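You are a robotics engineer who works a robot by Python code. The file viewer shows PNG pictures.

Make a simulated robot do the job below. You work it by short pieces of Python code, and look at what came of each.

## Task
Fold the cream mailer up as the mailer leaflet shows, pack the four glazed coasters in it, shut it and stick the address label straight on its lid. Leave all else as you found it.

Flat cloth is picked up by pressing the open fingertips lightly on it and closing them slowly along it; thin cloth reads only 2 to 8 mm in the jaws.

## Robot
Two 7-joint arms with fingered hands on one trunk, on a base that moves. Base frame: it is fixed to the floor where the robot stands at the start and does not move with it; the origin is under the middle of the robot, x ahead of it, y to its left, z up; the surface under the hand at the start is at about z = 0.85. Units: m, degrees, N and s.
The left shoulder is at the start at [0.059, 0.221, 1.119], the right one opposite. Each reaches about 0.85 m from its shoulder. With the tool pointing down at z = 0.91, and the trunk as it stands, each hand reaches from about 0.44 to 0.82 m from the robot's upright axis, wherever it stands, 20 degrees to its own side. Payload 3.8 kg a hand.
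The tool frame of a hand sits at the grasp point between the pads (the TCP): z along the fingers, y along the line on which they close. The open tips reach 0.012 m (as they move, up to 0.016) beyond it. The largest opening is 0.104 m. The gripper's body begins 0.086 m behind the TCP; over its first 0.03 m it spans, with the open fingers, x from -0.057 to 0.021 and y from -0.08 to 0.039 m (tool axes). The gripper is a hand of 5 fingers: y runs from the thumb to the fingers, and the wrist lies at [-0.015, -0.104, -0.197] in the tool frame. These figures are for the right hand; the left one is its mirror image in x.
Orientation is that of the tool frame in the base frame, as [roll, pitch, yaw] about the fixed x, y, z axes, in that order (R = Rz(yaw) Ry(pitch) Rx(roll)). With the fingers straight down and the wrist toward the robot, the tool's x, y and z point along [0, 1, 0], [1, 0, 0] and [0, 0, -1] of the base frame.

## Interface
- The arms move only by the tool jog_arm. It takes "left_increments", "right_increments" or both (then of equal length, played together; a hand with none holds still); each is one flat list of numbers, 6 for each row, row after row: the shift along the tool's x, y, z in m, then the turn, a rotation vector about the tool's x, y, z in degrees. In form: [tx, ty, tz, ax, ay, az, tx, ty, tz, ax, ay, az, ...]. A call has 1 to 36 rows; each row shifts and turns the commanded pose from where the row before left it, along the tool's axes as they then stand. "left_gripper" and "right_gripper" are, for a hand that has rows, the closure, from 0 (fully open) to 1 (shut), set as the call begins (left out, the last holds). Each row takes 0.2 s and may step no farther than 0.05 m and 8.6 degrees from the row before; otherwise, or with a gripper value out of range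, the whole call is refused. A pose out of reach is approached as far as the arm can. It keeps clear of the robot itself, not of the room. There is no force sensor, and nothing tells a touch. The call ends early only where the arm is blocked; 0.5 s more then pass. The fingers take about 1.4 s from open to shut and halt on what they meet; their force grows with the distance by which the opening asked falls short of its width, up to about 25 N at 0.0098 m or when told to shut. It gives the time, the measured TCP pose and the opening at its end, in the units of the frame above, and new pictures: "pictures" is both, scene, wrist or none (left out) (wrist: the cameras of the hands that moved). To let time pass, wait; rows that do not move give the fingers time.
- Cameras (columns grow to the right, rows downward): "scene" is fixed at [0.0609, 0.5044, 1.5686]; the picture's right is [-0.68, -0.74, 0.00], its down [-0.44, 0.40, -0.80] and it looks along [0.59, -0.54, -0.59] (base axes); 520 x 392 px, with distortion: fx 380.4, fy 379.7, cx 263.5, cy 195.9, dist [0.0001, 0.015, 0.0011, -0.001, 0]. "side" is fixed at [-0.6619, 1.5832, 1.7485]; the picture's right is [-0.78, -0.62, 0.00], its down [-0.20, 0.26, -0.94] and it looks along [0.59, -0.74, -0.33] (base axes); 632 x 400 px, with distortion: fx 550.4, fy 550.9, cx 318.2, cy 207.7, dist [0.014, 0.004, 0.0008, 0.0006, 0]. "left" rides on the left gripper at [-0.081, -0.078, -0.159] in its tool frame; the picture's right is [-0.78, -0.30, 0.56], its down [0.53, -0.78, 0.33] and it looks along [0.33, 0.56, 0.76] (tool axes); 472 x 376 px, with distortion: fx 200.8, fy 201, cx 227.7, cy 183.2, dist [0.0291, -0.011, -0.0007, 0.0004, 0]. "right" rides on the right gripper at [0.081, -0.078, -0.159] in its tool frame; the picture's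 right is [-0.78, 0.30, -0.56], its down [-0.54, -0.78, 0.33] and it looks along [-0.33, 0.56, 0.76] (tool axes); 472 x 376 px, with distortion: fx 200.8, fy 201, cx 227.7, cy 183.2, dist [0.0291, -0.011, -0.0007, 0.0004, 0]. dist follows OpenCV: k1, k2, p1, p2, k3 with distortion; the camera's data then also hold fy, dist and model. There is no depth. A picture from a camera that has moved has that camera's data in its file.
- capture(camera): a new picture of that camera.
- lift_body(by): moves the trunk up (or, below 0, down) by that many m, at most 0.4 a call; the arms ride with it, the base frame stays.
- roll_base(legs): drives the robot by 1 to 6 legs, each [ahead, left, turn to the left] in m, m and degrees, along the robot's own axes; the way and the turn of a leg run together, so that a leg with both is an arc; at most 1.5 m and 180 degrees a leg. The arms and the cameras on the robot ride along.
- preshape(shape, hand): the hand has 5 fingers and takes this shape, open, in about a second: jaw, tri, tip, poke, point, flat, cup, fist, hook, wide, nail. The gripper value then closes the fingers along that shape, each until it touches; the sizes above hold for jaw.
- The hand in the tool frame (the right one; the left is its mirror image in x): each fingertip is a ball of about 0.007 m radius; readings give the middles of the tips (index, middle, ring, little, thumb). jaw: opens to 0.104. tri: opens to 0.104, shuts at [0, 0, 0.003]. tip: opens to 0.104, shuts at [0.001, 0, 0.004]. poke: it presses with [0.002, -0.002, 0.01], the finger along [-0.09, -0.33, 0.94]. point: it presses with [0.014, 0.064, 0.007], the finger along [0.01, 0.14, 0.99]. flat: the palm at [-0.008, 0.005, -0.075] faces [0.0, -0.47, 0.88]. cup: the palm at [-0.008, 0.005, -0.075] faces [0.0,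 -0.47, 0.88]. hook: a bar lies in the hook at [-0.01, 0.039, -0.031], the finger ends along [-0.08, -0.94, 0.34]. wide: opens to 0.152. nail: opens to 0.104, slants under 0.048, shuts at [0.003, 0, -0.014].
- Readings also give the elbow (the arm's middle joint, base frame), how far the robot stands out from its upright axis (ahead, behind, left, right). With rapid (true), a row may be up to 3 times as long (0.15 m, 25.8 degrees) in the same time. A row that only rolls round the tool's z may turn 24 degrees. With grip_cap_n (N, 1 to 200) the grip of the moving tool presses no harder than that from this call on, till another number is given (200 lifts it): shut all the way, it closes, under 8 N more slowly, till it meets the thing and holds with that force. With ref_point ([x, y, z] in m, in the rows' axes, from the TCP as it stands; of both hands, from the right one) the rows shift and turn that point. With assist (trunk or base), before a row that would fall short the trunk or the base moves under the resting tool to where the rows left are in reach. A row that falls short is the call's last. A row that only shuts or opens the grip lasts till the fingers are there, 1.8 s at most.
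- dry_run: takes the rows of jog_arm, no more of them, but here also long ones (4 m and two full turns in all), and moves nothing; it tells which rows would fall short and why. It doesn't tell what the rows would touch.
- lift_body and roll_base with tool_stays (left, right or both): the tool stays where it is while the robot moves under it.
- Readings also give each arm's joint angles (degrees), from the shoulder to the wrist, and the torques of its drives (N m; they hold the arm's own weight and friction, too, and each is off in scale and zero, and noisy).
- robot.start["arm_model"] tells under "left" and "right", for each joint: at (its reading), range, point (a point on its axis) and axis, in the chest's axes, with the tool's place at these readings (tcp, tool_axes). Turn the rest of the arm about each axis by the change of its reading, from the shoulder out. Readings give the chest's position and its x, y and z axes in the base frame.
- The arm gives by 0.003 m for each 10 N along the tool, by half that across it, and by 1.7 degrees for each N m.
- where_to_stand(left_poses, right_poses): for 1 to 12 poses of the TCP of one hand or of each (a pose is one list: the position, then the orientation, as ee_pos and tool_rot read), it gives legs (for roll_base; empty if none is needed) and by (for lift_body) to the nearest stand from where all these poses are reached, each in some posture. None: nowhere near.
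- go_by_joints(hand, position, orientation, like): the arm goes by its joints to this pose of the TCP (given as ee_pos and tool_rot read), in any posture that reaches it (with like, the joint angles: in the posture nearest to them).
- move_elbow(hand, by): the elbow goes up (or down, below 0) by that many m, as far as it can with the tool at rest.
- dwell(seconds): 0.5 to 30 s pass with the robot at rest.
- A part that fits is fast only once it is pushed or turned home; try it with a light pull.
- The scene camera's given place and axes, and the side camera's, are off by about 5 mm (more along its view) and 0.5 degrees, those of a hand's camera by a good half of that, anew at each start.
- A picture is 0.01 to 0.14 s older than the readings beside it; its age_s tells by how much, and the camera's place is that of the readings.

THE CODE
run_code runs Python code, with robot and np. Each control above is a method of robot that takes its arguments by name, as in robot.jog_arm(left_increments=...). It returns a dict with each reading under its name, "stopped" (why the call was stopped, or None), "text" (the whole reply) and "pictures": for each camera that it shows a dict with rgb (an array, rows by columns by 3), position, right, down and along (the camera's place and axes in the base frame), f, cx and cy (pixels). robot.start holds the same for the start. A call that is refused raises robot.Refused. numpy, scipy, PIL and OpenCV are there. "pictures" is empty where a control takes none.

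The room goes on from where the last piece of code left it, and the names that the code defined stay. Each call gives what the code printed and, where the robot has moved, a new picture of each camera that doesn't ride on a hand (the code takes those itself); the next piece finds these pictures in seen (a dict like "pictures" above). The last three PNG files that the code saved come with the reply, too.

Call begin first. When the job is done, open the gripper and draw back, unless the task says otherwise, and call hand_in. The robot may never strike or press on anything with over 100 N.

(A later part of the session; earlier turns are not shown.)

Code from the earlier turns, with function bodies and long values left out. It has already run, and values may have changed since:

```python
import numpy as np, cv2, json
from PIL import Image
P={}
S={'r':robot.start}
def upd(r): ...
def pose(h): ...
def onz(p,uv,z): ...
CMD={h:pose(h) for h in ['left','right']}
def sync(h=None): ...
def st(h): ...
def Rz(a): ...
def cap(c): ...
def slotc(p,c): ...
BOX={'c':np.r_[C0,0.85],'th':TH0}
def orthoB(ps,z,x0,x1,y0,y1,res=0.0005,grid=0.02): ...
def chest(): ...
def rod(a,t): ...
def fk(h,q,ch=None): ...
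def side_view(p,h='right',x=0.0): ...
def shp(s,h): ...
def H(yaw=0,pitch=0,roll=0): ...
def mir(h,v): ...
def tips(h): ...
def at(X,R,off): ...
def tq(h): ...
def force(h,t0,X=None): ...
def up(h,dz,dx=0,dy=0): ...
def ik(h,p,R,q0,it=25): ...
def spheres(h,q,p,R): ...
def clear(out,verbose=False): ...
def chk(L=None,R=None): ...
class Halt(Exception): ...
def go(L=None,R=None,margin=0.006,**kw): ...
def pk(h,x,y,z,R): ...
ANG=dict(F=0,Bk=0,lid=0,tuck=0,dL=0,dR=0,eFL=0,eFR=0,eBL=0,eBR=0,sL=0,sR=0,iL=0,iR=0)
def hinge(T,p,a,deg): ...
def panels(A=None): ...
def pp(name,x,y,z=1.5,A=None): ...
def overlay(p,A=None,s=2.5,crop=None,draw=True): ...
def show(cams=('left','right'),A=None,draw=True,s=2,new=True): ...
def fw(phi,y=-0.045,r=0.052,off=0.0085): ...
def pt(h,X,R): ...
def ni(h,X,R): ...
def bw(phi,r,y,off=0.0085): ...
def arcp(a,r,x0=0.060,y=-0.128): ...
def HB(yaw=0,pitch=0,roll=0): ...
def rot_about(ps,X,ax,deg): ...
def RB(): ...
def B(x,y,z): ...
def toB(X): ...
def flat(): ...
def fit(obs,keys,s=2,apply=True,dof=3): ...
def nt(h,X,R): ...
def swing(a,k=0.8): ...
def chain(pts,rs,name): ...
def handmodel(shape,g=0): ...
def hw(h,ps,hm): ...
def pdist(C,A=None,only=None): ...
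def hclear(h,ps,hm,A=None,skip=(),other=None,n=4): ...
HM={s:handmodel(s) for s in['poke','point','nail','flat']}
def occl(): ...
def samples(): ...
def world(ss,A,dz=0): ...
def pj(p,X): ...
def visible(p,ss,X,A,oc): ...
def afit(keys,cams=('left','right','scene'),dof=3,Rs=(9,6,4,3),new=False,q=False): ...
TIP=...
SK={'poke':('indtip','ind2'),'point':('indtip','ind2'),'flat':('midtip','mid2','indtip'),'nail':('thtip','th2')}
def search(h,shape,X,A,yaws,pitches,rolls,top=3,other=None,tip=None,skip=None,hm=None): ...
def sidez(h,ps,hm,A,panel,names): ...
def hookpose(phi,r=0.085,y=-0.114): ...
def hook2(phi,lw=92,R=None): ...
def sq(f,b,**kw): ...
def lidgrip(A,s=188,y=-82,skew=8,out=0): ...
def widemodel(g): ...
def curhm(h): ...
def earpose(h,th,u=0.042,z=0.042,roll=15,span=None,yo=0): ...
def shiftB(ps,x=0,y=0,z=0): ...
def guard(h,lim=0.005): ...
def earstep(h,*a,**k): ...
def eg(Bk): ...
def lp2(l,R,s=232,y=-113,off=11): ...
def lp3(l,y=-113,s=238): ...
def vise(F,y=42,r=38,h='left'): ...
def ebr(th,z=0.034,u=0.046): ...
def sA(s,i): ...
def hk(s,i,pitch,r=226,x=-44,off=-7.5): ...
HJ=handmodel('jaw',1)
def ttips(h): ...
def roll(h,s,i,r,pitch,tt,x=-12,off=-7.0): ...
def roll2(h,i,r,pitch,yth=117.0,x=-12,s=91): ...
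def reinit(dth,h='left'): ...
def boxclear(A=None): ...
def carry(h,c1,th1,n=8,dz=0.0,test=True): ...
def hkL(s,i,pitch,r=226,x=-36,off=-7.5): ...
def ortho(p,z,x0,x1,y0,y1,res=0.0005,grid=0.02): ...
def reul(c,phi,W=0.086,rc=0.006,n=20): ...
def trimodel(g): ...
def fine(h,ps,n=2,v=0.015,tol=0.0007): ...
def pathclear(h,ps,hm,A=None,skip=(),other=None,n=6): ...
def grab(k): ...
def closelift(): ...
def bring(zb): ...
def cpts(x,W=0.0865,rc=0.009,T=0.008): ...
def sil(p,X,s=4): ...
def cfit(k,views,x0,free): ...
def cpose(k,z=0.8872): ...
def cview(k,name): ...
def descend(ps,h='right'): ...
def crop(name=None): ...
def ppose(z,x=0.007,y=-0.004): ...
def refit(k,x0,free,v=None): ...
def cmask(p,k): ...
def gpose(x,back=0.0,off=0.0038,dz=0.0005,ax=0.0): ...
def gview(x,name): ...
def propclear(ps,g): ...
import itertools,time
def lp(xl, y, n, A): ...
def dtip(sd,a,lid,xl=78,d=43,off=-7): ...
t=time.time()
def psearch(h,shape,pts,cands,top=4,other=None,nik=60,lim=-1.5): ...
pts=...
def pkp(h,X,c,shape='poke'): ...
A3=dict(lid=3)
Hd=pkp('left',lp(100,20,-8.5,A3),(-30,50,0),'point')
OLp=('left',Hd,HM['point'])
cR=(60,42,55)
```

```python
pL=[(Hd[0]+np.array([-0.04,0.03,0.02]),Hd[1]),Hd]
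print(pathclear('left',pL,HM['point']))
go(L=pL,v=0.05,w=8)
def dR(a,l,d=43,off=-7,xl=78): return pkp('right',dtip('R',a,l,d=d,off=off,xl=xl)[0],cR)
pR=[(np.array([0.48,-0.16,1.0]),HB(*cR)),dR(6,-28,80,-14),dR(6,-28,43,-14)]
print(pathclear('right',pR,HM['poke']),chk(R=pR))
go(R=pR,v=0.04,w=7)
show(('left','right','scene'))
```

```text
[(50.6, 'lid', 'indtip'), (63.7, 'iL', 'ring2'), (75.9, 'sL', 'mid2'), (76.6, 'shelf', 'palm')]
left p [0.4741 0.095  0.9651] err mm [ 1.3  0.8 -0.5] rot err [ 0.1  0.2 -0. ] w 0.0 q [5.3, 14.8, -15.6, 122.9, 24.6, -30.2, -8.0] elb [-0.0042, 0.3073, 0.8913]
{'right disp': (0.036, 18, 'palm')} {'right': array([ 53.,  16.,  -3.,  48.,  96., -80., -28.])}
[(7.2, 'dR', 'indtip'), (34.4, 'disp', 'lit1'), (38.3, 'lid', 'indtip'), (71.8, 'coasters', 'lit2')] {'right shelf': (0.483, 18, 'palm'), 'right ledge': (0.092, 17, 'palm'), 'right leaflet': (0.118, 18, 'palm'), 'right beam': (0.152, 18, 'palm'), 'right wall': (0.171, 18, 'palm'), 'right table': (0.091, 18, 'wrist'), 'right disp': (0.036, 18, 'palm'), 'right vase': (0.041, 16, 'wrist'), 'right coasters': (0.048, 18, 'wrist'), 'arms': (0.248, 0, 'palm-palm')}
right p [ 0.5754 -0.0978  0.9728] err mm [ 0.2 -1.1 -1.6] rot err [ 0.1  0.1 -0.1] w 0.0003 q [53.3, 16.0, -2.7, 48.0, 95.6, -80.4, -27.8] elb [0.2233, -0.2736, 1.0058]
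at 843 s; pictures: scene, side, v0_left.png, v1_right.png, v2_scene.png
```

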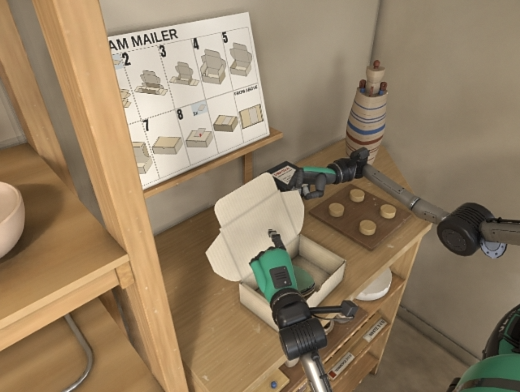

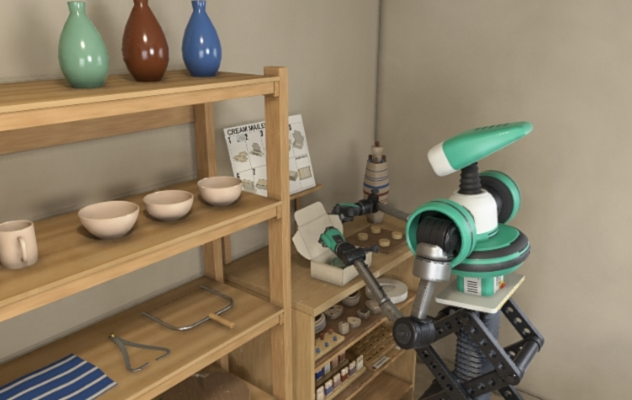

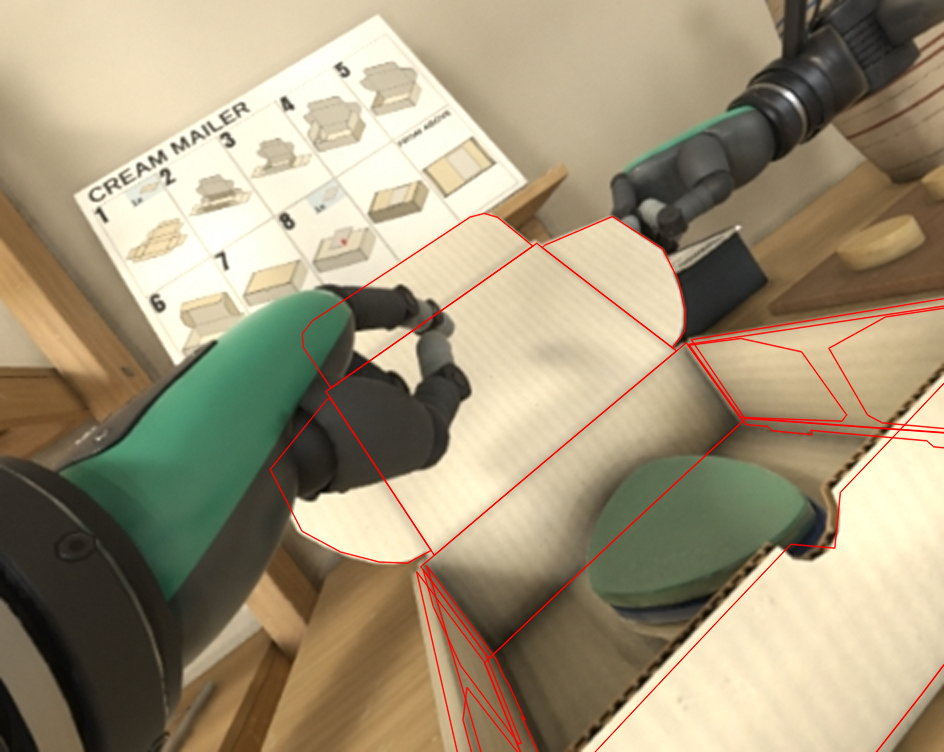

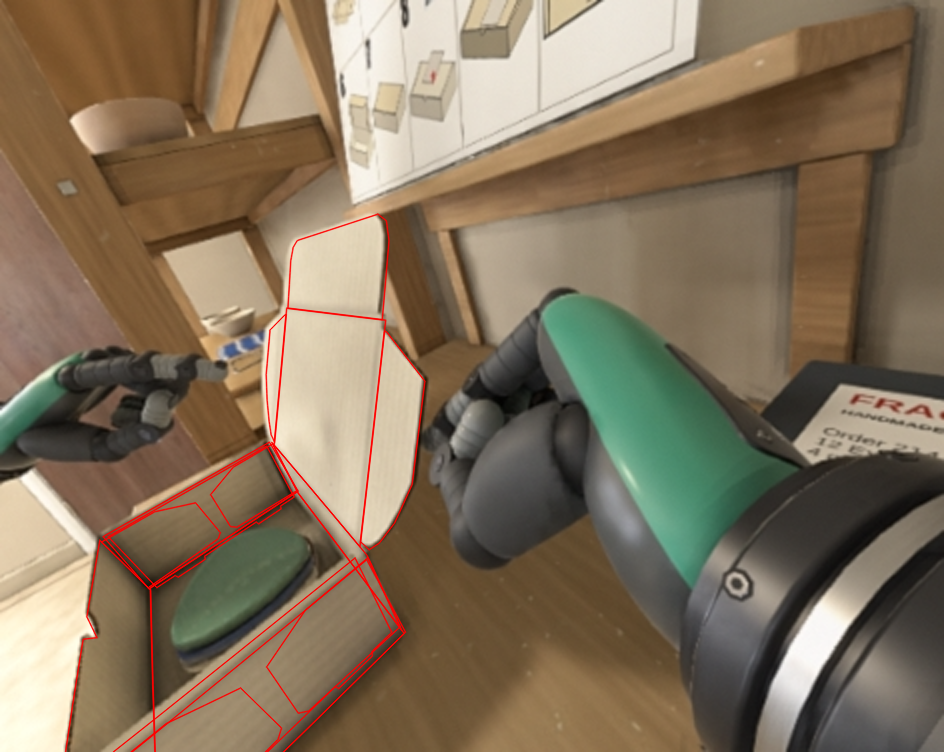

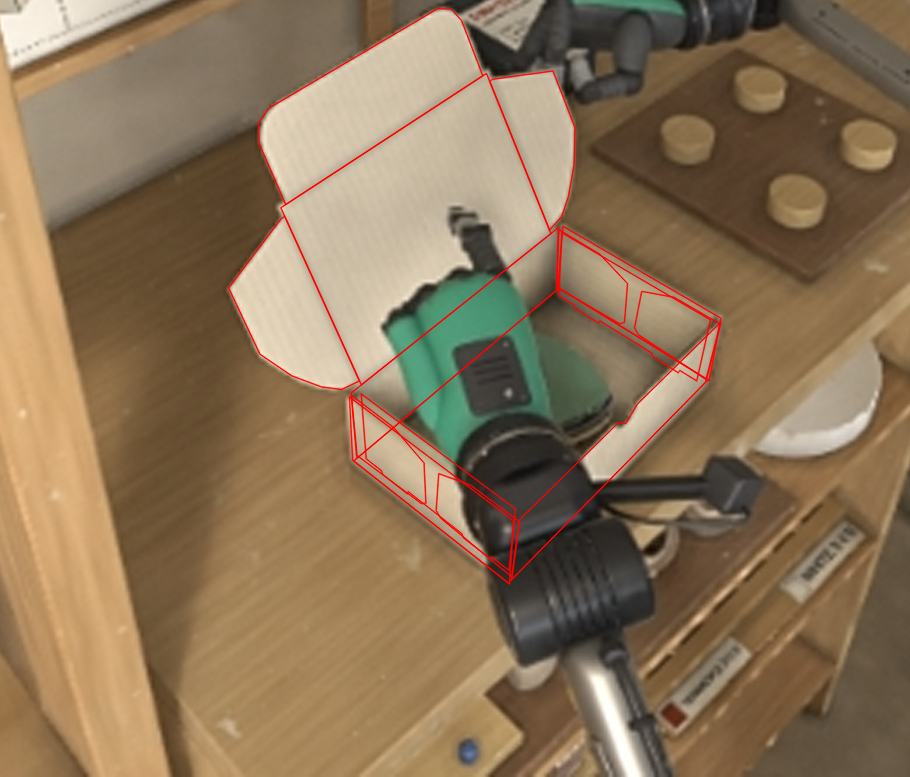

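```python
Hb=(Hd[0]+RB()@np.array([-0.085,0.02,0.0]),Hd[1])
print(chk(L=Hb),hclear('left',Hb,HM['point'],dict(lid=38),(),None,3))
go(L=Hb,v=0.04)
seq=[(3,-28,15,-12),(3,-28,15,-7),(5,-14,15,-7),(7,0,15,-7),(8,14,15,-7),(8,26,15,-7),(8,36,15,-7)]
for a,l,d,off in seq[1::2]+seq[-1:]: print(l,hclear('right',dR(a,l,d,off,xl=90),HM['poke'],dict(lid=l,dR=a),('indtip',),('left',Hb,HM['point']),3))
```

```text
{} {'left': array([-14.,  19., -12., 139.,  23., -28.,  -8.])}
{'left shelf': (0.149, 0, 'wrist'), 'left ledge': (0.253, 0, 'palm'), 'left leaflet': (0.276, 0, 'palm'), 'left beam': (0.343, 0, 'palm'), 'left wall': (0.372, 0, 'palm'), 'left table': (0.121, 0, 'flange'), 'left disp': (0.361, 0, 'palm'), 'left vase': (0.55, 0, 'palm'), 'left coasters': (0.331, 0, 'palm'), 'arms': (0.265, 0, 'cam-elbow')} [(9.9, 'tuck', 'indtip'), (12.1, 'lid', 'indtip'), (40.8, 'dL', 'ring1')]
left p [0.3862 0.1089 0.9648] err mm [-0.4  1.  -0.8] rot err [ 0.  -0.  -0.1] w 0.0 q [-13.2, 19.1, -12.0, 138.9, 22.7, -27.6, -7.3] elb [-0.0915, 0.3271, 0.9018]
-28 [(-6.7, 'dR', 'th2'), (12.6, 'lid', 'ind2'), (29.7, 'tuck', 'ind2')]
0 [(-8.8, 'dR', 'th2'), (13.7, 'lid', 'ind2'), (33.1, 'tuck', 'ind2')]
26 [(-9.3, 'dR', 'th2'), (14.4, 'lid', 'ind2'), (36.3, 'tuck', 'ind2')]
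36 [(-6.3, 'dR', 'th2'), (14.5, 'lid', 'ind2'), (37.2, 'tuck', 'ind2')]
at 844 s; pictures: scene, side
```

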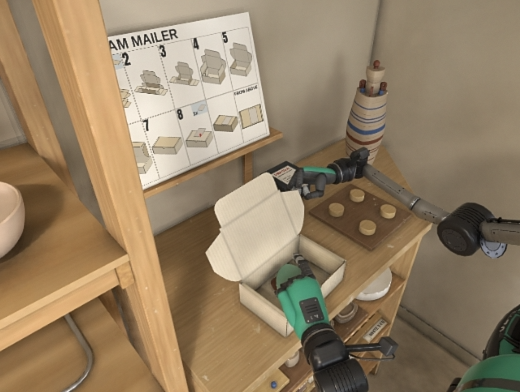

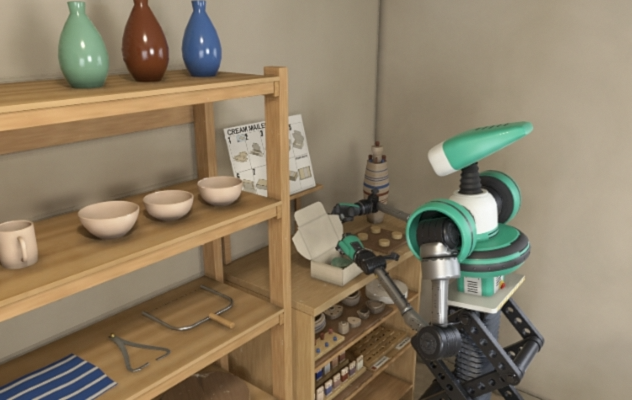

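```python
seq=[(6,-28,36,-12),(8,-28,36,-7),(14,-14,36,-7),(20,0,36,-7),(22,14,36,-7),(22,24,36,-7),(22,33,36,-7)]
for a,l,d,off in seq[1::2]+seq[-1:]: print(l,hclear('right',dR(a,l,d,off,xl=90),HM['poke'],dict(lid=l,dR=a),('indtip',),('left',Hb,HM['point']),3))
go(R=[dR(a,l,d,off,xl=90) for a,l,d,off in seq],v=0.025)
upd(robot.dwell(seconds=3))
ANG.update(lid=33,dR=22)
afit(['lid','dR','Bk'],('left','right','scene'),new=True)
show(('left','right','scene'),new=False)
```

```text
-28 [(1.2, 'dR', 'ind2'), (32.7, 'lid', 'ind2'), (46.2, 'tuck', 'ind2')]
0 [(4.3, 'dR', 'ind2'), (32.4, 'lid', 'ind2'), (47.3, 'tuck', 'ind2')]
24 [(5.1, 'dR', 'th2'), (32.3, 'lid', 'ind2'), (48.8, 'tuck', 'ind2')]
33 [(6.0, 'dR', 'ind2'), (32.3, 'lid', 'ind2'), (49.4, 'tuck', 'ind2')]
right p [ 0.4762 -0.0957  0.9848] err mm [ 0.8  0.6 -2.3] rot err [ 0.1  0.  -0.3] w 0.0003 q [29.2, 19.5, 2.6, 86.2, 96.7, -78.0, -12.5] elb [0.1278, -0.2991, 0.9331]
c [0.4451 0.0412 0.85  ] th 4.2  {'lid': 38.3, 'dR': 36.9, 'Bk': 84.5} n [34, 93, 28] med 0.68
at 850 s; pictures: scene, side, v0_left.png, v1_right.png, v2_scene.png
```

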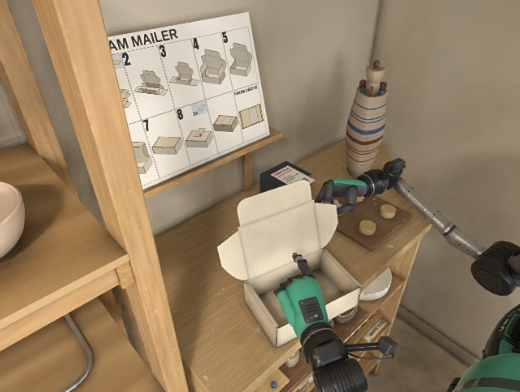

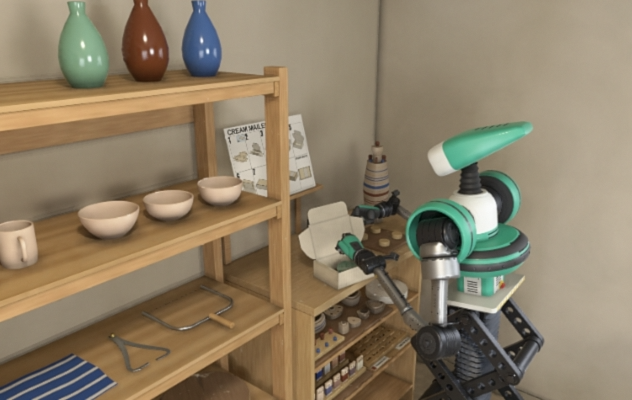

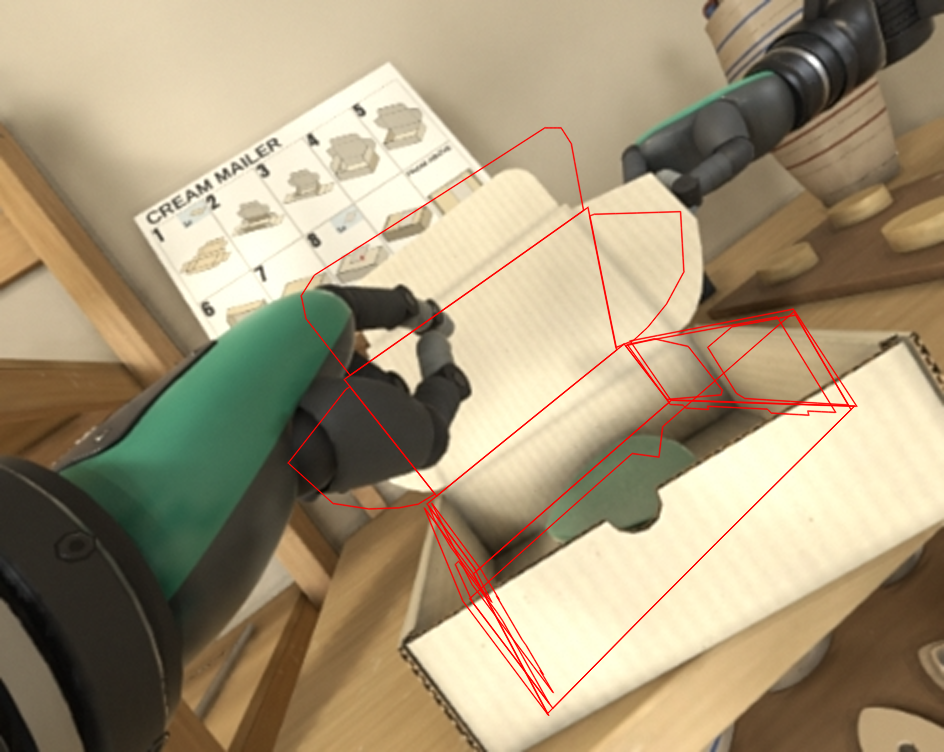

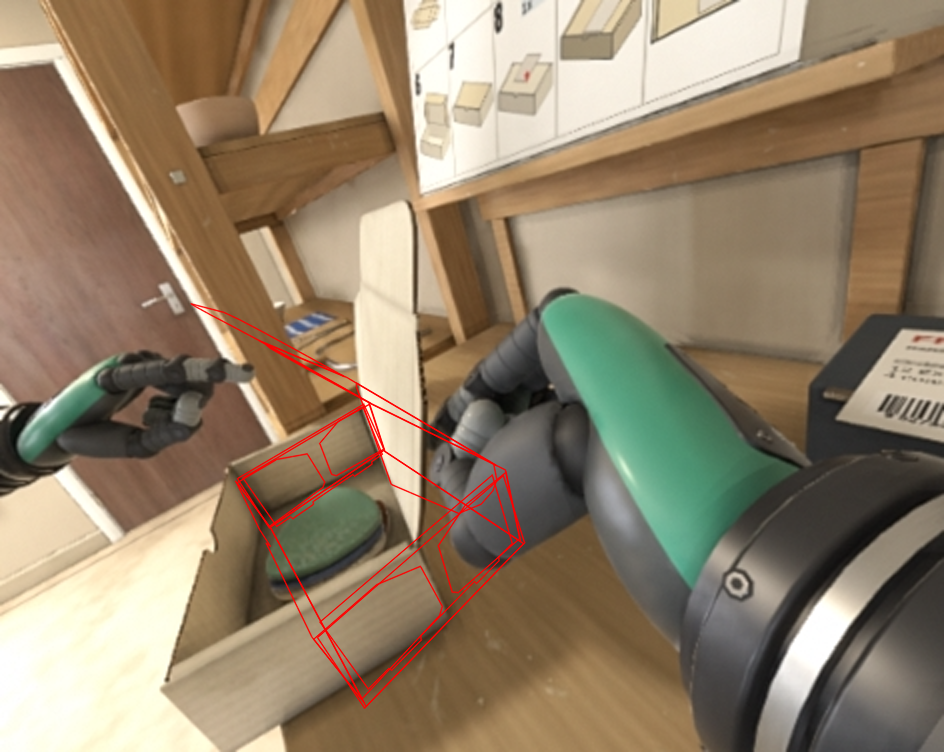

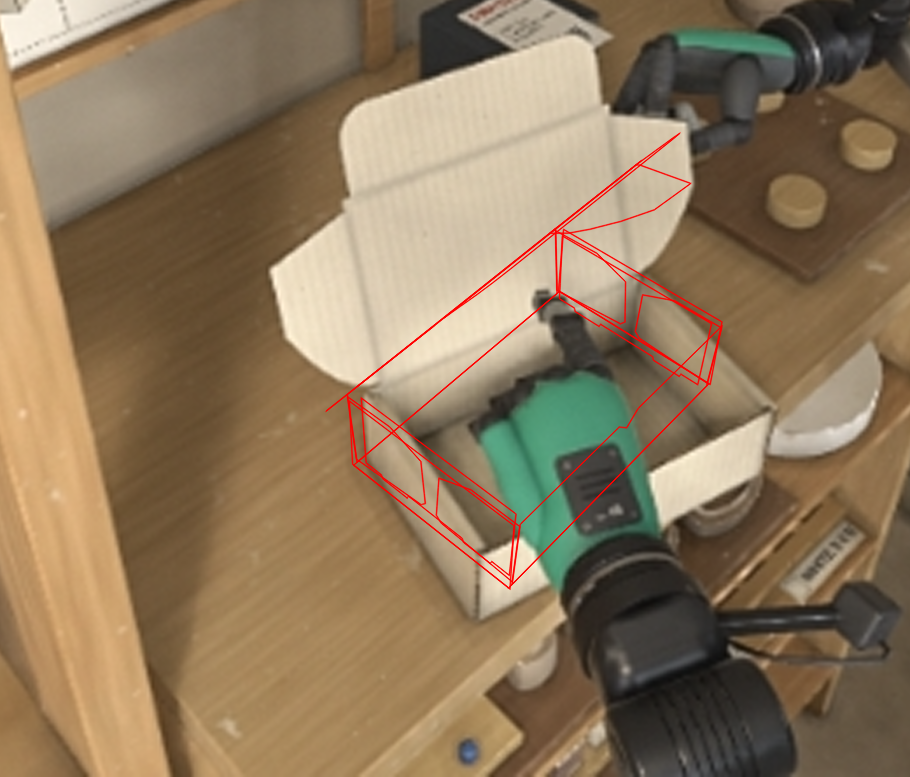

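```python
p=P['scene'];f=lambda u,v:(u/3.5+140-.36,v/3.5+170-.36)
a=onz(p,f(478,553),0.913);b=onz(p,f(775,408),0.913);print(a,b)
th=np.degrees(np.arctan2(-(a-b)[0],(a-b)[1]));m=(a+b)/2;BOX['th']=float(th);BOX['c']=np.r_[(m+Rz(th)@np.array([0.069,0,0]))[:2],0.85];print(BOX)
ANG.update(lid=-10,dR=10,Bk=87.5,F=87)
afit(['lid','dR'],('left','right','scene'),Rs=(14,9,6,4,3))
show(('left','right','scene'),new=False)
print([np.round(B(x,y,0)[:2],3) for x,y in[(-.066,.108),(-.066,-.108),(.066,-.108),(.066,.108)]])
```

```text
[0.3715 0.1713 0.913 ] [ 0.3188 -0.0366  0.913 ]
{'c': array([0.412 , 0.0504, 0.85  ]), 'th': -14.236059334169791, 'tilt': array([0., 0.])}
c [0.4089 0.0518 0.85  ] th -13.0  {'lid': -17.2, 'dR': 13.9} n [73, 133, 124] med 0.54
[array([0.369, 0.172]), array([ 0.32 , -0.039]), array([ 0.449, -0.068]), array([0.498, 0.142])]
at 850 s; pictures: v0_left.png, v1_right.png, v2_scene.png
```

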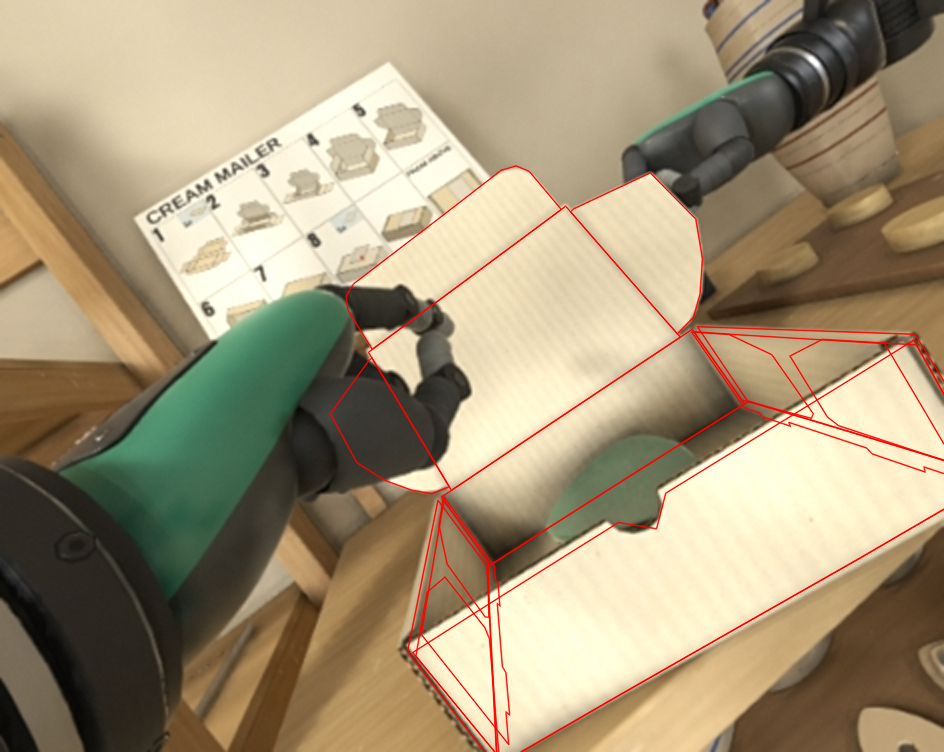

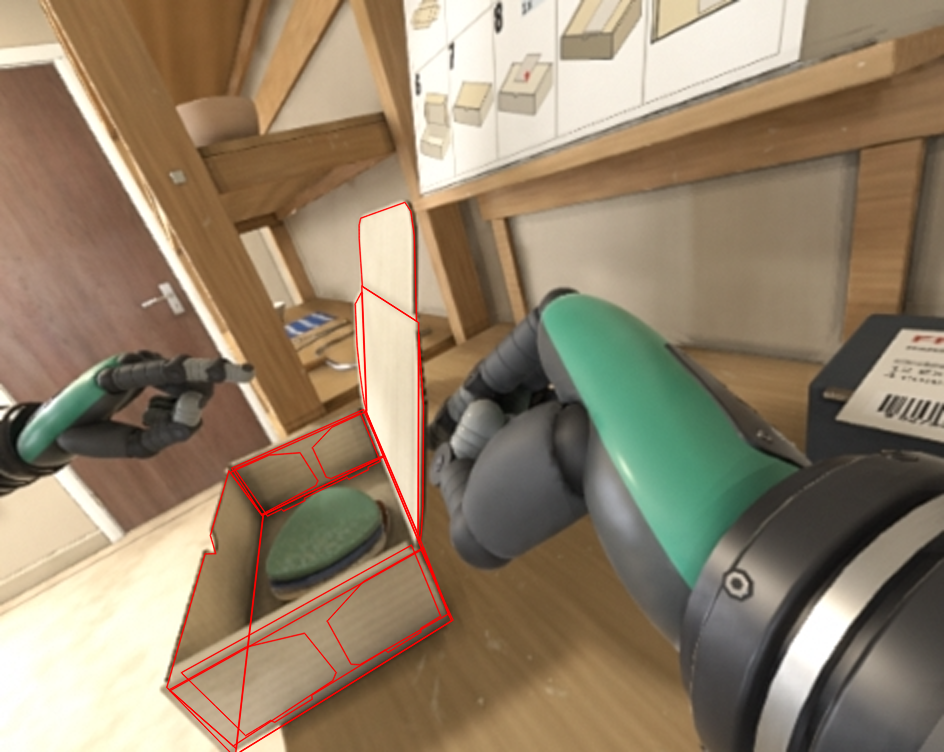

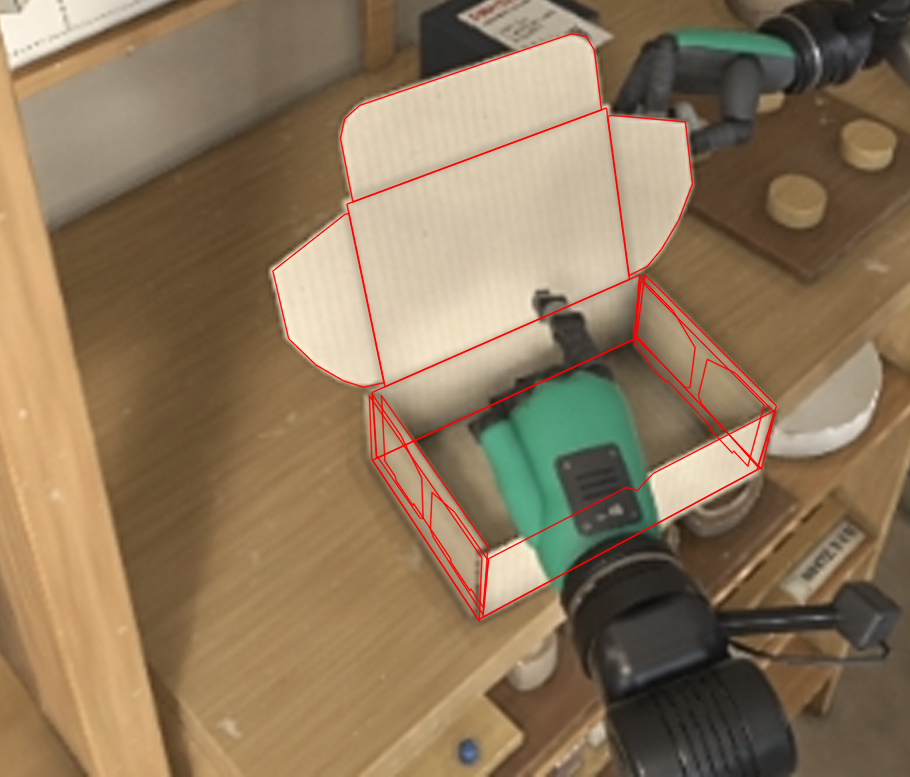

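```python
p,R=CMD['right'];go(R=[(p+np.array([0.03,-0.01,0]),R),(p+np.array([0.035,-0.08,0.01]),R)],v=0.03)
p,R=CMD['left'];go(L=[(p+np.array([-0.01,0,0.03]),R)],v=0.04)
ANG.update(lid=-26,dR=8)
afit(['lid','dR'],('left','right','scene'),new=True)
V=vise(88,y=42);pre=(V[0]+np.array([0,0,0.07]),V[1]);print(np.round(V[0],3),chk(L=[pre,V]))
go(L=pre,v=0.04,w=7)
shp('jaw','left');go(gl=0.72)
afit(['lid','dR','F'],('left','right','scene'),new=True)
V=vise(88,y=42);print(hclear('left',V,handmodel('jaw',0.72),None,(),None,4))
show(('left','scene'),new=False)
```

```text
right p [ 0.5102 -0.1769  0.9967] err mm [-0.2 -0.6 -0.4] rot err [ 0.1  0.  -0.2] w 0.0003 q [39.7, 24.8, 5.4, 68.7, 100.6, -86.7, -18.7] elb [0.1702, -0.3216, 0.9707]
reach warn {'left reach': (np.float64(-0.010734328841482304), 1, [np.float64(-12.0), np.float64(21.0), np.float64(-11.0), np.float64(142.0), np.float64(23.0), np.float64(-30.0), np.float64(-5.0)])}
left p [0.3805 0.1069 0.9943] err mm [ 3.9 -1.  -1.3] rot err [ 0.   0.  -0.2] w 0.0 q [-12.4, 17.2, -10.8, 143.8, 22.4, -34.1, -6.9] elb [-0.0897, 0.3183, 0.9011]
c [0.4091 0.0517 0.85  ] th -13.2  {'lid': -23.3, 'dR': 9.7} n [73, 137, 119] med 0.48
{'left reach': (np.float64(-0.01073579890155199), 1, [np.float64(-4.0), np.float64(17.0), np.float64(-12.0), np.float64(144.0), np.float64(19.0), np.float64(-53.0), np.float64(-1.0)])} {'left': array([ 11.,  15., -23., 134.,  13., -90.,   9.])}
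[0.356 0.107 0.893] {'left reach': (np.float64(-0.01073579890155199), 1, [np.float64(-4.0), np.float64(17.0), np.float64(-12.0), np.float64(144.0), np.float64(19.0), np.float64(-53.0), np.float64(-1.0)]), 'left shelf': (0.179, 0, 'palm'), 'left ledge': (0.298, 7, 'palm'), 'left leaflet': (0.32, 7, 'palm'), 'left beam': (0.39, 7, 'palm'), 'left wall': (0.42, 7, 'palm'), 'left table': (0.104, 11, 'palm'), 'left disp': (0.369, 11, 'palm'), 'left vase': (0.552, 7, 'palm'), 'left coasters': (0.298, 11, 'palm'), 'arms': (0.294, 11, 'cam-elbow')}
reach warn {'left reach': (np.float64(-0.01073579890155199), 1, [np.float64(-4.0), np.float64(17.0), np.float64(-12.0), np.float64(144.0), np.float64(19.0), np.float64(-53.0), np.float64(-1.0)])}
t: 852.2
left_ee_pos: [0.3801, 0.1067, 0.9944]
left_tool_rot: [130.0, 0.0, 64.0]
left_width: 0.0
left_shape: point
left_fingertips: [[-0.0139, 0.063, -0.0002], [0.0101, -0.0072, -0.0567], [0.0252, -0.0098, -0.0625], [0.0373, -0.0092, -0.0669], [-0.0173, 0.0312, -0.0275]]
left_joint angles: [-12.4, 17.2, -10.8, 143.8, 22.4, -34.1, -6.9]
left_joint torques: [3.34, 1.08, 0.41, 6.59, 0.17, 1.22, -0.01]
left_elbow: [-0.0897, 0.3183, 0.9011]
left hand out of reach, approached as far as the arm can: row 1 (row 1: joint 4 at its end (1 is at the shoulder); short by 0.006 m and 7.0 degrees)
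right_ee_po
Traceback (most recent call last):
  File "code173", line 6, in <module>
    go(L=pre,v=0.04,w=7)
    ~~^^^^^^^^^^^^^^^^^^
  File "code23", line 50, in go
    if not _go(L,R,**kw): raise Halt('stopped')
                          ^^^^^^^^^^^^^^^^^^^^^
Halt: stopped
at 852 s; pictures: scene, side
```

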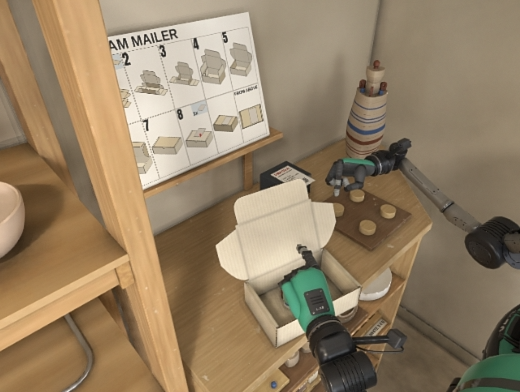

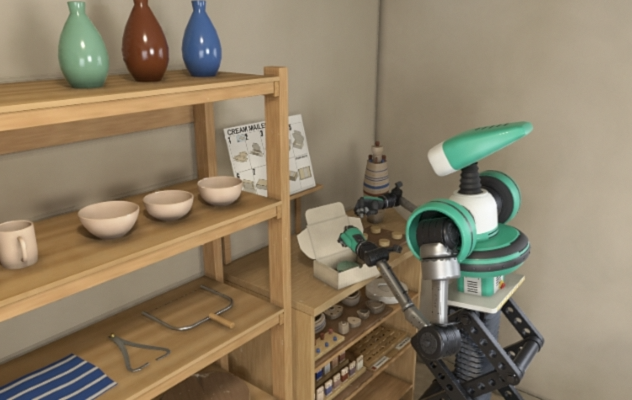

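```python
upd(robot.roll_base(legs=[[-0.06,0,0]],tool_stays='both'));upd(robot.move_elbow(hand='left',by=0.07));sync('left');sync('right');print(S['r']['robot x, y, heading'])
go(L=pre,v=0.04,w=7)
shp('jaw','left');go(gl=0.72)
afit(['lid','dR','F'],('left','right','scene'),new=True)
V=vise(88,y=42);print(hclear('left',V,handmodel('jaw',0.72),None,(),None,4))
go(L=V,v=0.025);guard('left')
go(gl=1,cap=25);upd(robot.dwell(seconds=2))
afit(['lid','dR','F'],('left','right','scene'),new=True)
show(('left','scene'),new=False)
```

```text
[-0.1152, 0.014, 2.3]
left p [0.3571 0.1067 0.964 ] err mm [ 1.4 -0.2  1.3] rot err [-0.1 -0.1 -0.2] w 0.0 q [48.1, 38.4, -42.1, 124.3, 39.9, -84.9, 33.5] elb [0.0868, 0.4115, 1.0107]
left p [0.3571 0.1066 0.9639] err mm [ 1.4 -0.3  1.2] rot err [-0.1 -0.1 -0.2] w 0.0283 q [48.1, 38.4, -42.1, 124.3, 39.9, -84.9, 33.5] elb [0.0868, 0.4115, 1.0107]
c [0.4068 0.0544 0.85  ] th -13.7  {'lid': -24.5, 'dR': 8.3, 'F': 89.6} n [80, 141, 87] med 0.49
[(10.0, 'F', 'thtip'), (11.7, 'iL', 'lit2'), (15.5, 'eFL', 'littip'), (18.2, 'sL', 'lit2')]
left p [0.355  0.1095 0.8948] err mm [ 1.2 -0.5  2.1] rot err [-0.1  0.  -0.2] w 0.0281 q [40.0, 40.8, -45.2, 122.2, 33.6, -74.9, 32.5] elb [0.0574, 0.4197, 0.9885]
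left p [0.3556 0.1096 0.8947] err mm [ 1.8 -0.4  2. ] rot err [-0.1  0.1 -0.1] w 0.0002 q [39.9, 40.8, -45.2, 122.1, 33.5, -74.9, 32.5] elb [0.0574, 0.4197, 0.9885]
c [0.4074 0.053  0.85  ] th -13.1  {'lid': -24.3, 'dR': 9.0, 'F': 88.9} n [59, 123, 96] med 0.37
at 865 s; pictures: scene, side, v0_left.png, v1_scene.png
```

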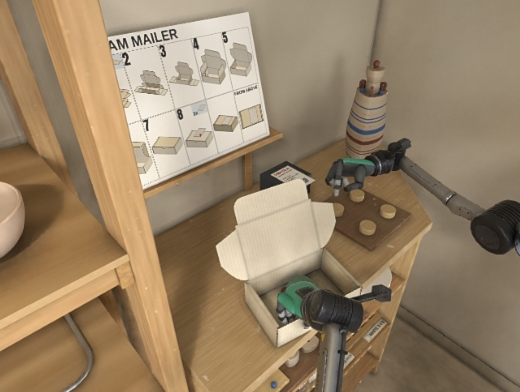

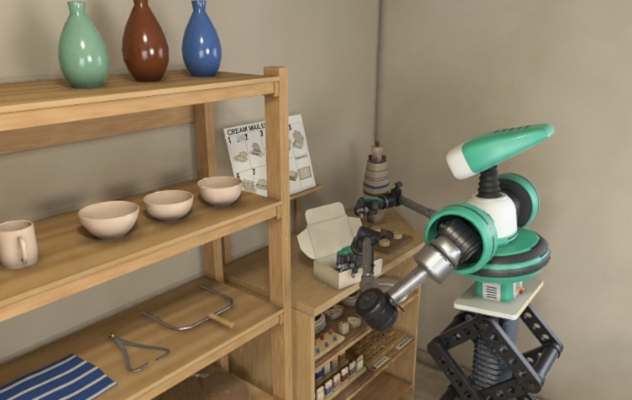

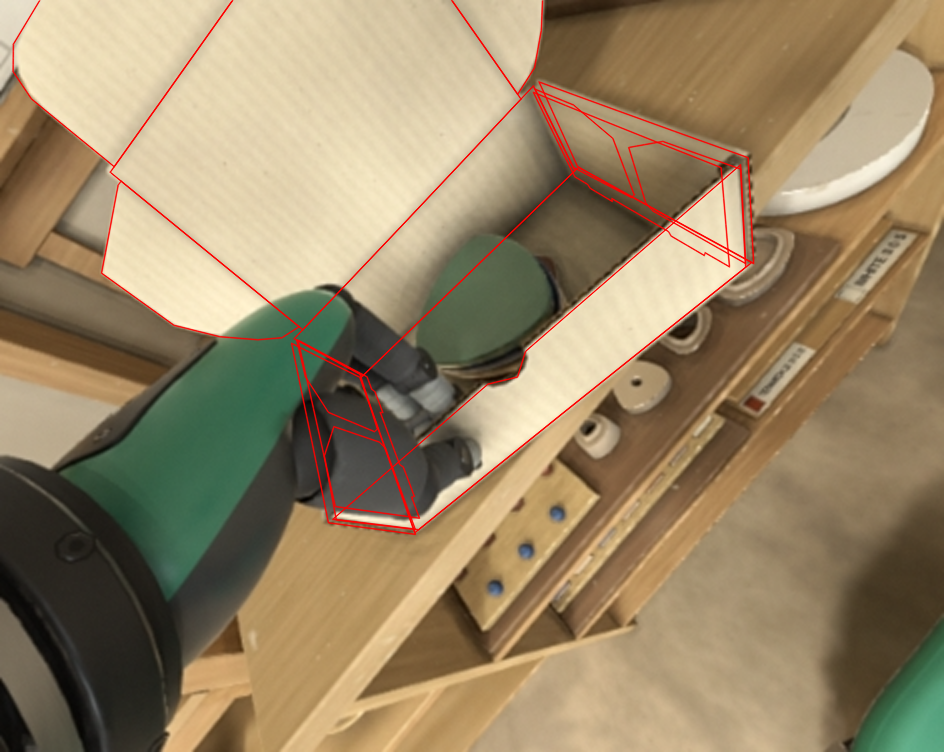

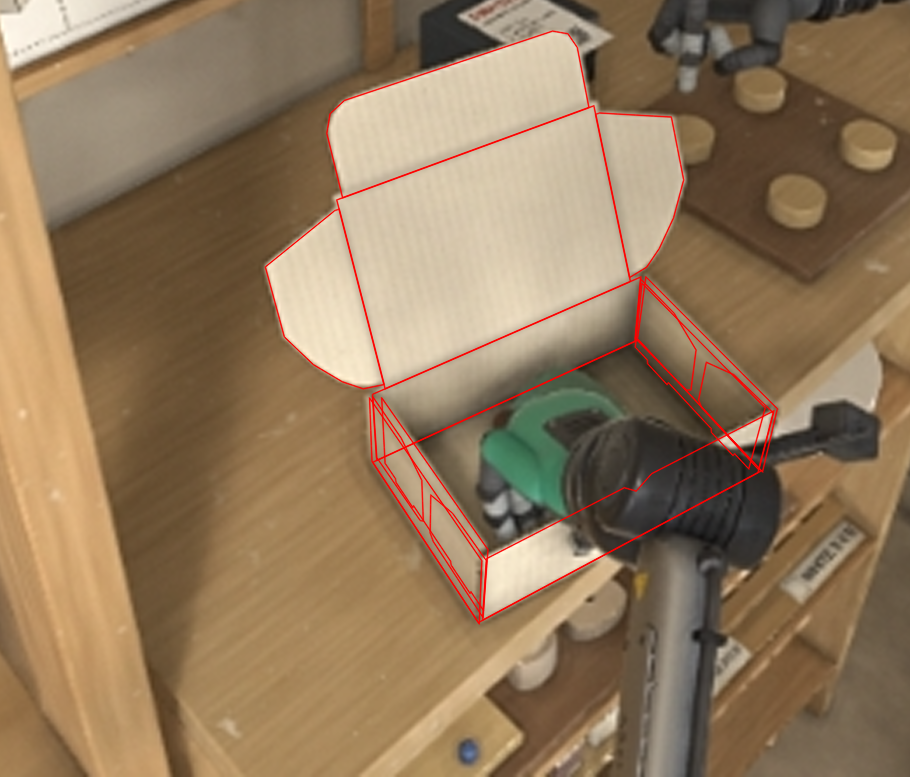

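```python
path=carry('left',(0.452,0.06),-12,n=3,test=False)
go(L=path,v=0.012,w=3)
BOX['c']=np.array([0.452,0.06,0.85]);BOX['th']=-12.
go(L=up('left',-0.003),v=0.01)
afit(['lid','dR'],('left','right','scene'),new=True)
OL=('left',pose('left'),HJ)
DS=[(9,-24),(20,-16),(35,-7),(55,-9),(75,-13),(88,-15),(98,-16)]
pts=[dtip('R',a,l,xl=54,d=37) for a,l in DS[::2]]
for sh in('poke',):
    psearch('right',sh,pts,list(itertools.product((45,60,75,90,105),(0,15,30,45,60),(0,20,40,55))),other=OL,top=6)
```

```text
left p [0.3971 0.1142 0.8939] err mm [-0.2 -1.7  1.2] rot err [-0.2  0.4 -0.6] w 0.0002 q [44.0, 37.0, -44.9, 113.0, 35.6, -73.2, 28.5] elb [0.0782, 0.4042, 0.9904]
left p [0.3987 0.1148 0.8936] err mm [ 1.4 -1.1  3.9] rot err [-0.3  0.  -0.2] w 0.0002 q [43.7, 37.0, -44.9, 113.1, 35.0, -72.9, 28.9] elb [0.0747, 0.4006, 0.9875]
c [0.4512 0.059  0.85  ] th -12.8  {'lid': -24.3, 'dR': 9.0} n [62, 129, 92] med 0.46
right poke (90, 60, 55) (7.5, 'dR', 'ind1') [[52, 13, 3, 41, 101, -81, -38], [39, 10, 2, 65, 99, -75, -27]]
right poke (75, 45, 55) (6.5, 'dR', 'ind1') [[47, 15, 0, 54, 95, -76, -28], [38, 13, -2, 73, 92, -71, -18]]
right poke (60, 30, 55) (5.4, 'dR', 'ind1') [[46, 18, -4, 62, 89, -73, -16], [38, 17, -6, 79, 85, -69, -6]]
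right poke (75, 60, 55) (5.0, 'dR', 'ind1') [[35, 11, 6, 68, 97, -63, -28], [27, 8, 3, 84, 92, -58, -20]]
right poke (45, 30, 55) (4.6, 'dR', 'ind1') [[33, 19, -3, 82, 80, -57, -1], [28, 18, -6, 95, 73, -55, 9]]
right poke (60, 45, 55) (4.3, 'dR', 'ind1') [[33, 15, 2, 76, 89, -59, -16], [26, 13, -1, 91, 83, -55, -6]]
at 867 s; pictures: scene, side
```

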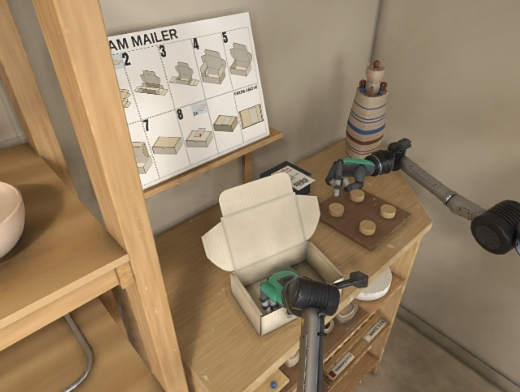

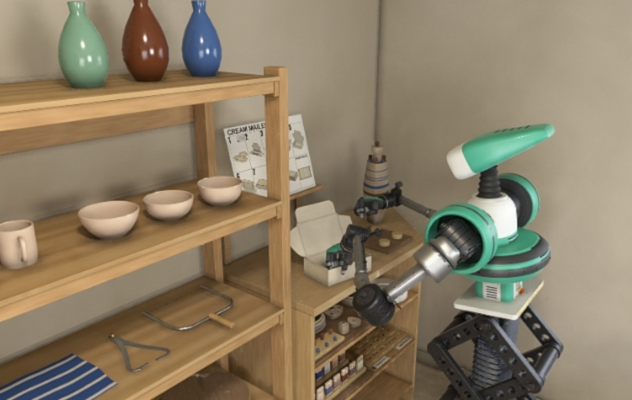

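```python
cR=(75,42,55)
def dR(a,l,d=37,off=-7,xl=54): return pkp('right',dtip('R',a,l,d=d,off=off,xl=xl)[0],cR)
pR=[dR(9,-24,95,-14),dR(9,-24,60,-14),dR(9,-24,37,-13)]
print(pathclear('right',pR,HM['poke']),chk(R=pR))
go(R=pR,v=0.03,w=6)
go(R=[dR(a,l) for a,l in DS[:4]],v=0.010)
ANG.update(dR=55,lid=-9)
afit(['lid','dR'],('left','right','scene'),new=True,Rs=(12,9,6,4,3))
show(('left','right','scene'),new=False)
```

```text
{'right coasters': (0.031, 6, 'wrist')} {'right': array([ 52.,  15.,  -2.,  47.,  95., -79., -30.])}
[(5.7, 'dR', 'indtip'), (32.4, 'lid', 'indtip'), (43.6, 'coasters', 'lit2')] {'right shelf': (0.487, 6, 'palm'), 'right ledge': (0.15, 6, 'palm'), 'right leaflet': (0.176, 6, 'palm'), 'right beam': (0.213, 6, 'palm'), 'right wall': (0.23, 6, 'palm'), 'right table': (0.074, 6, 'wrist'), 'right disp': (0.063, 6, 'palm'), 'right vase': (0.085, 0, 'wrist'), 'right coasters': (0.031, 6, 'wrist'), 'arms': (0.262, 6, 'cam-elbow')}
right p [ 0.5204 -0.0997  0.9579] err mm [ 1.1 -0.5  0.9] rot err [-0.  -0.1  0.1] w 0.0003 q [52.5, 15.0, -1.1, 46.7, 94.0, -79.1, -29.7] elb [0.1636, -0.272, 0.9992]
right p [ 0.4778 -0.0799  0.9726] err mm [ 0.8 -1.3  2.1] rot err [-0.  -0.1  0.1] w 0.0003 q [40.3, 15.4, -0.3, 69.1, 93.2, -76.4, -19.0] elb [0.1176, -0.2764, 0.9571]
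c [0.45   0.0608 0.85  ] th -12.6  {'lid': -0.7, 'dR': 42.2} n [50, 95, 73] med 0.66
at 871 s; pictures: scene, side, v0_left.png, v1_right.png, v2_scene.png
```

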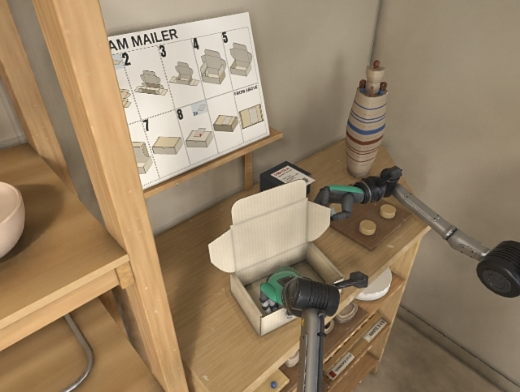

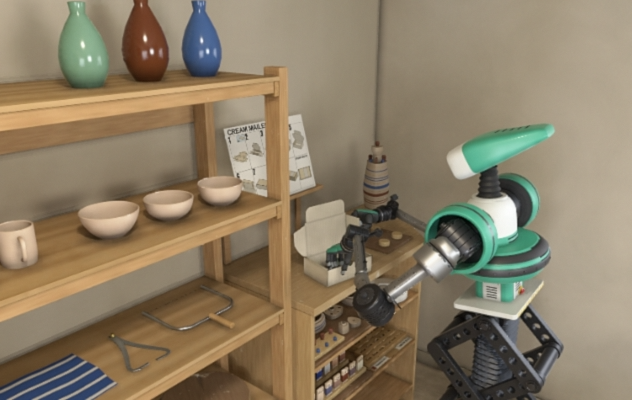

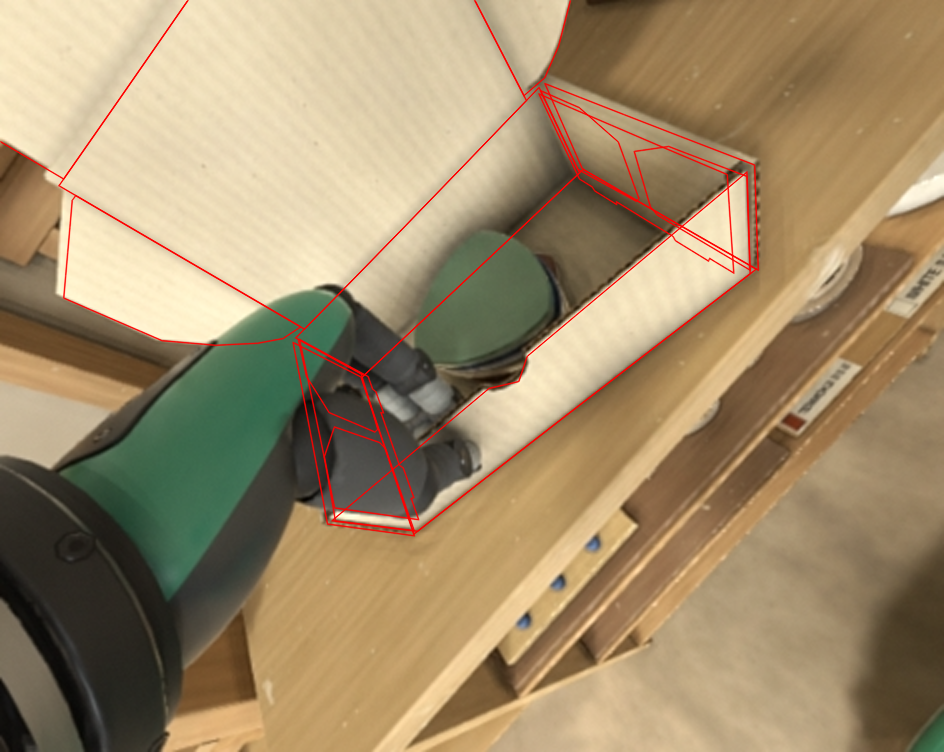

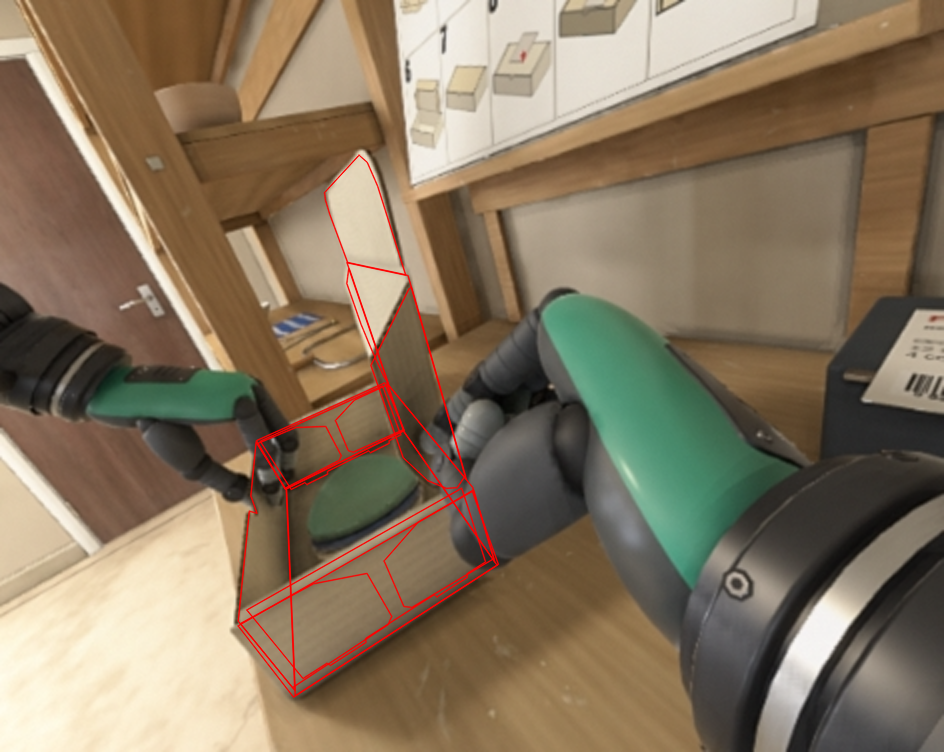

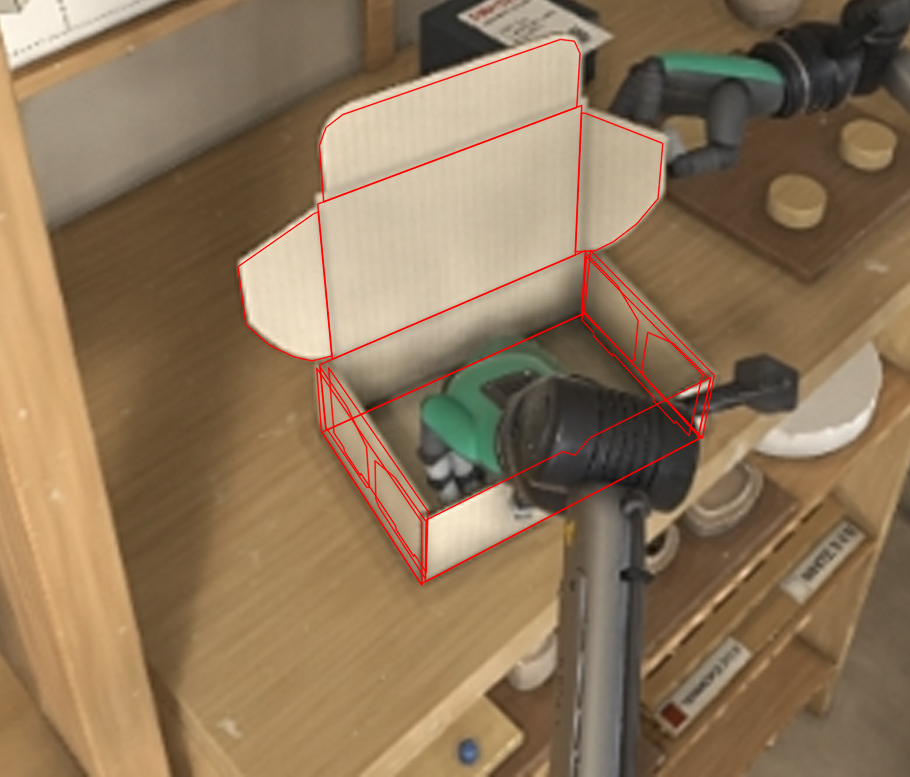

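```python
go(R=[dR(a,l) for a,l in[(55,-1),(68,-2),(82,-4),(95,-6)]],v=0.010)
ANG.update(dR=93,lid=-6)
upd(robot.dwell(seconds=3))
afit(['lid','dR'],('left','right','scene'),new=True,Rs=(12,9,6,4,3))
Image.fromarray(overlay(P['right'],None,2,None,True)).save('a.png');Image.fromarray(overlay(P['scene'],None,3.5,(140,170,400,392),True)).save('b.png')
```

```text
right p [ 0.4686 -0.0534  0.9741] err mm [ 1.9 -2.3  2.6] rot err [-0.1 -0.1 -0. ] w 0.0003 q [37.9, 13.6, -1.7, 74.0, 91.5, -73.9, -16.5] elb [0.1118, -0.2679, 0.9462]
c [0.4501 0.0616 0.85  ] th -12.8  {'lid': -6.4, 'dR': 83.6} n [58, 91, 92] med 0.55
at 876 s; pictures: scene, side, a.png, b.png
```

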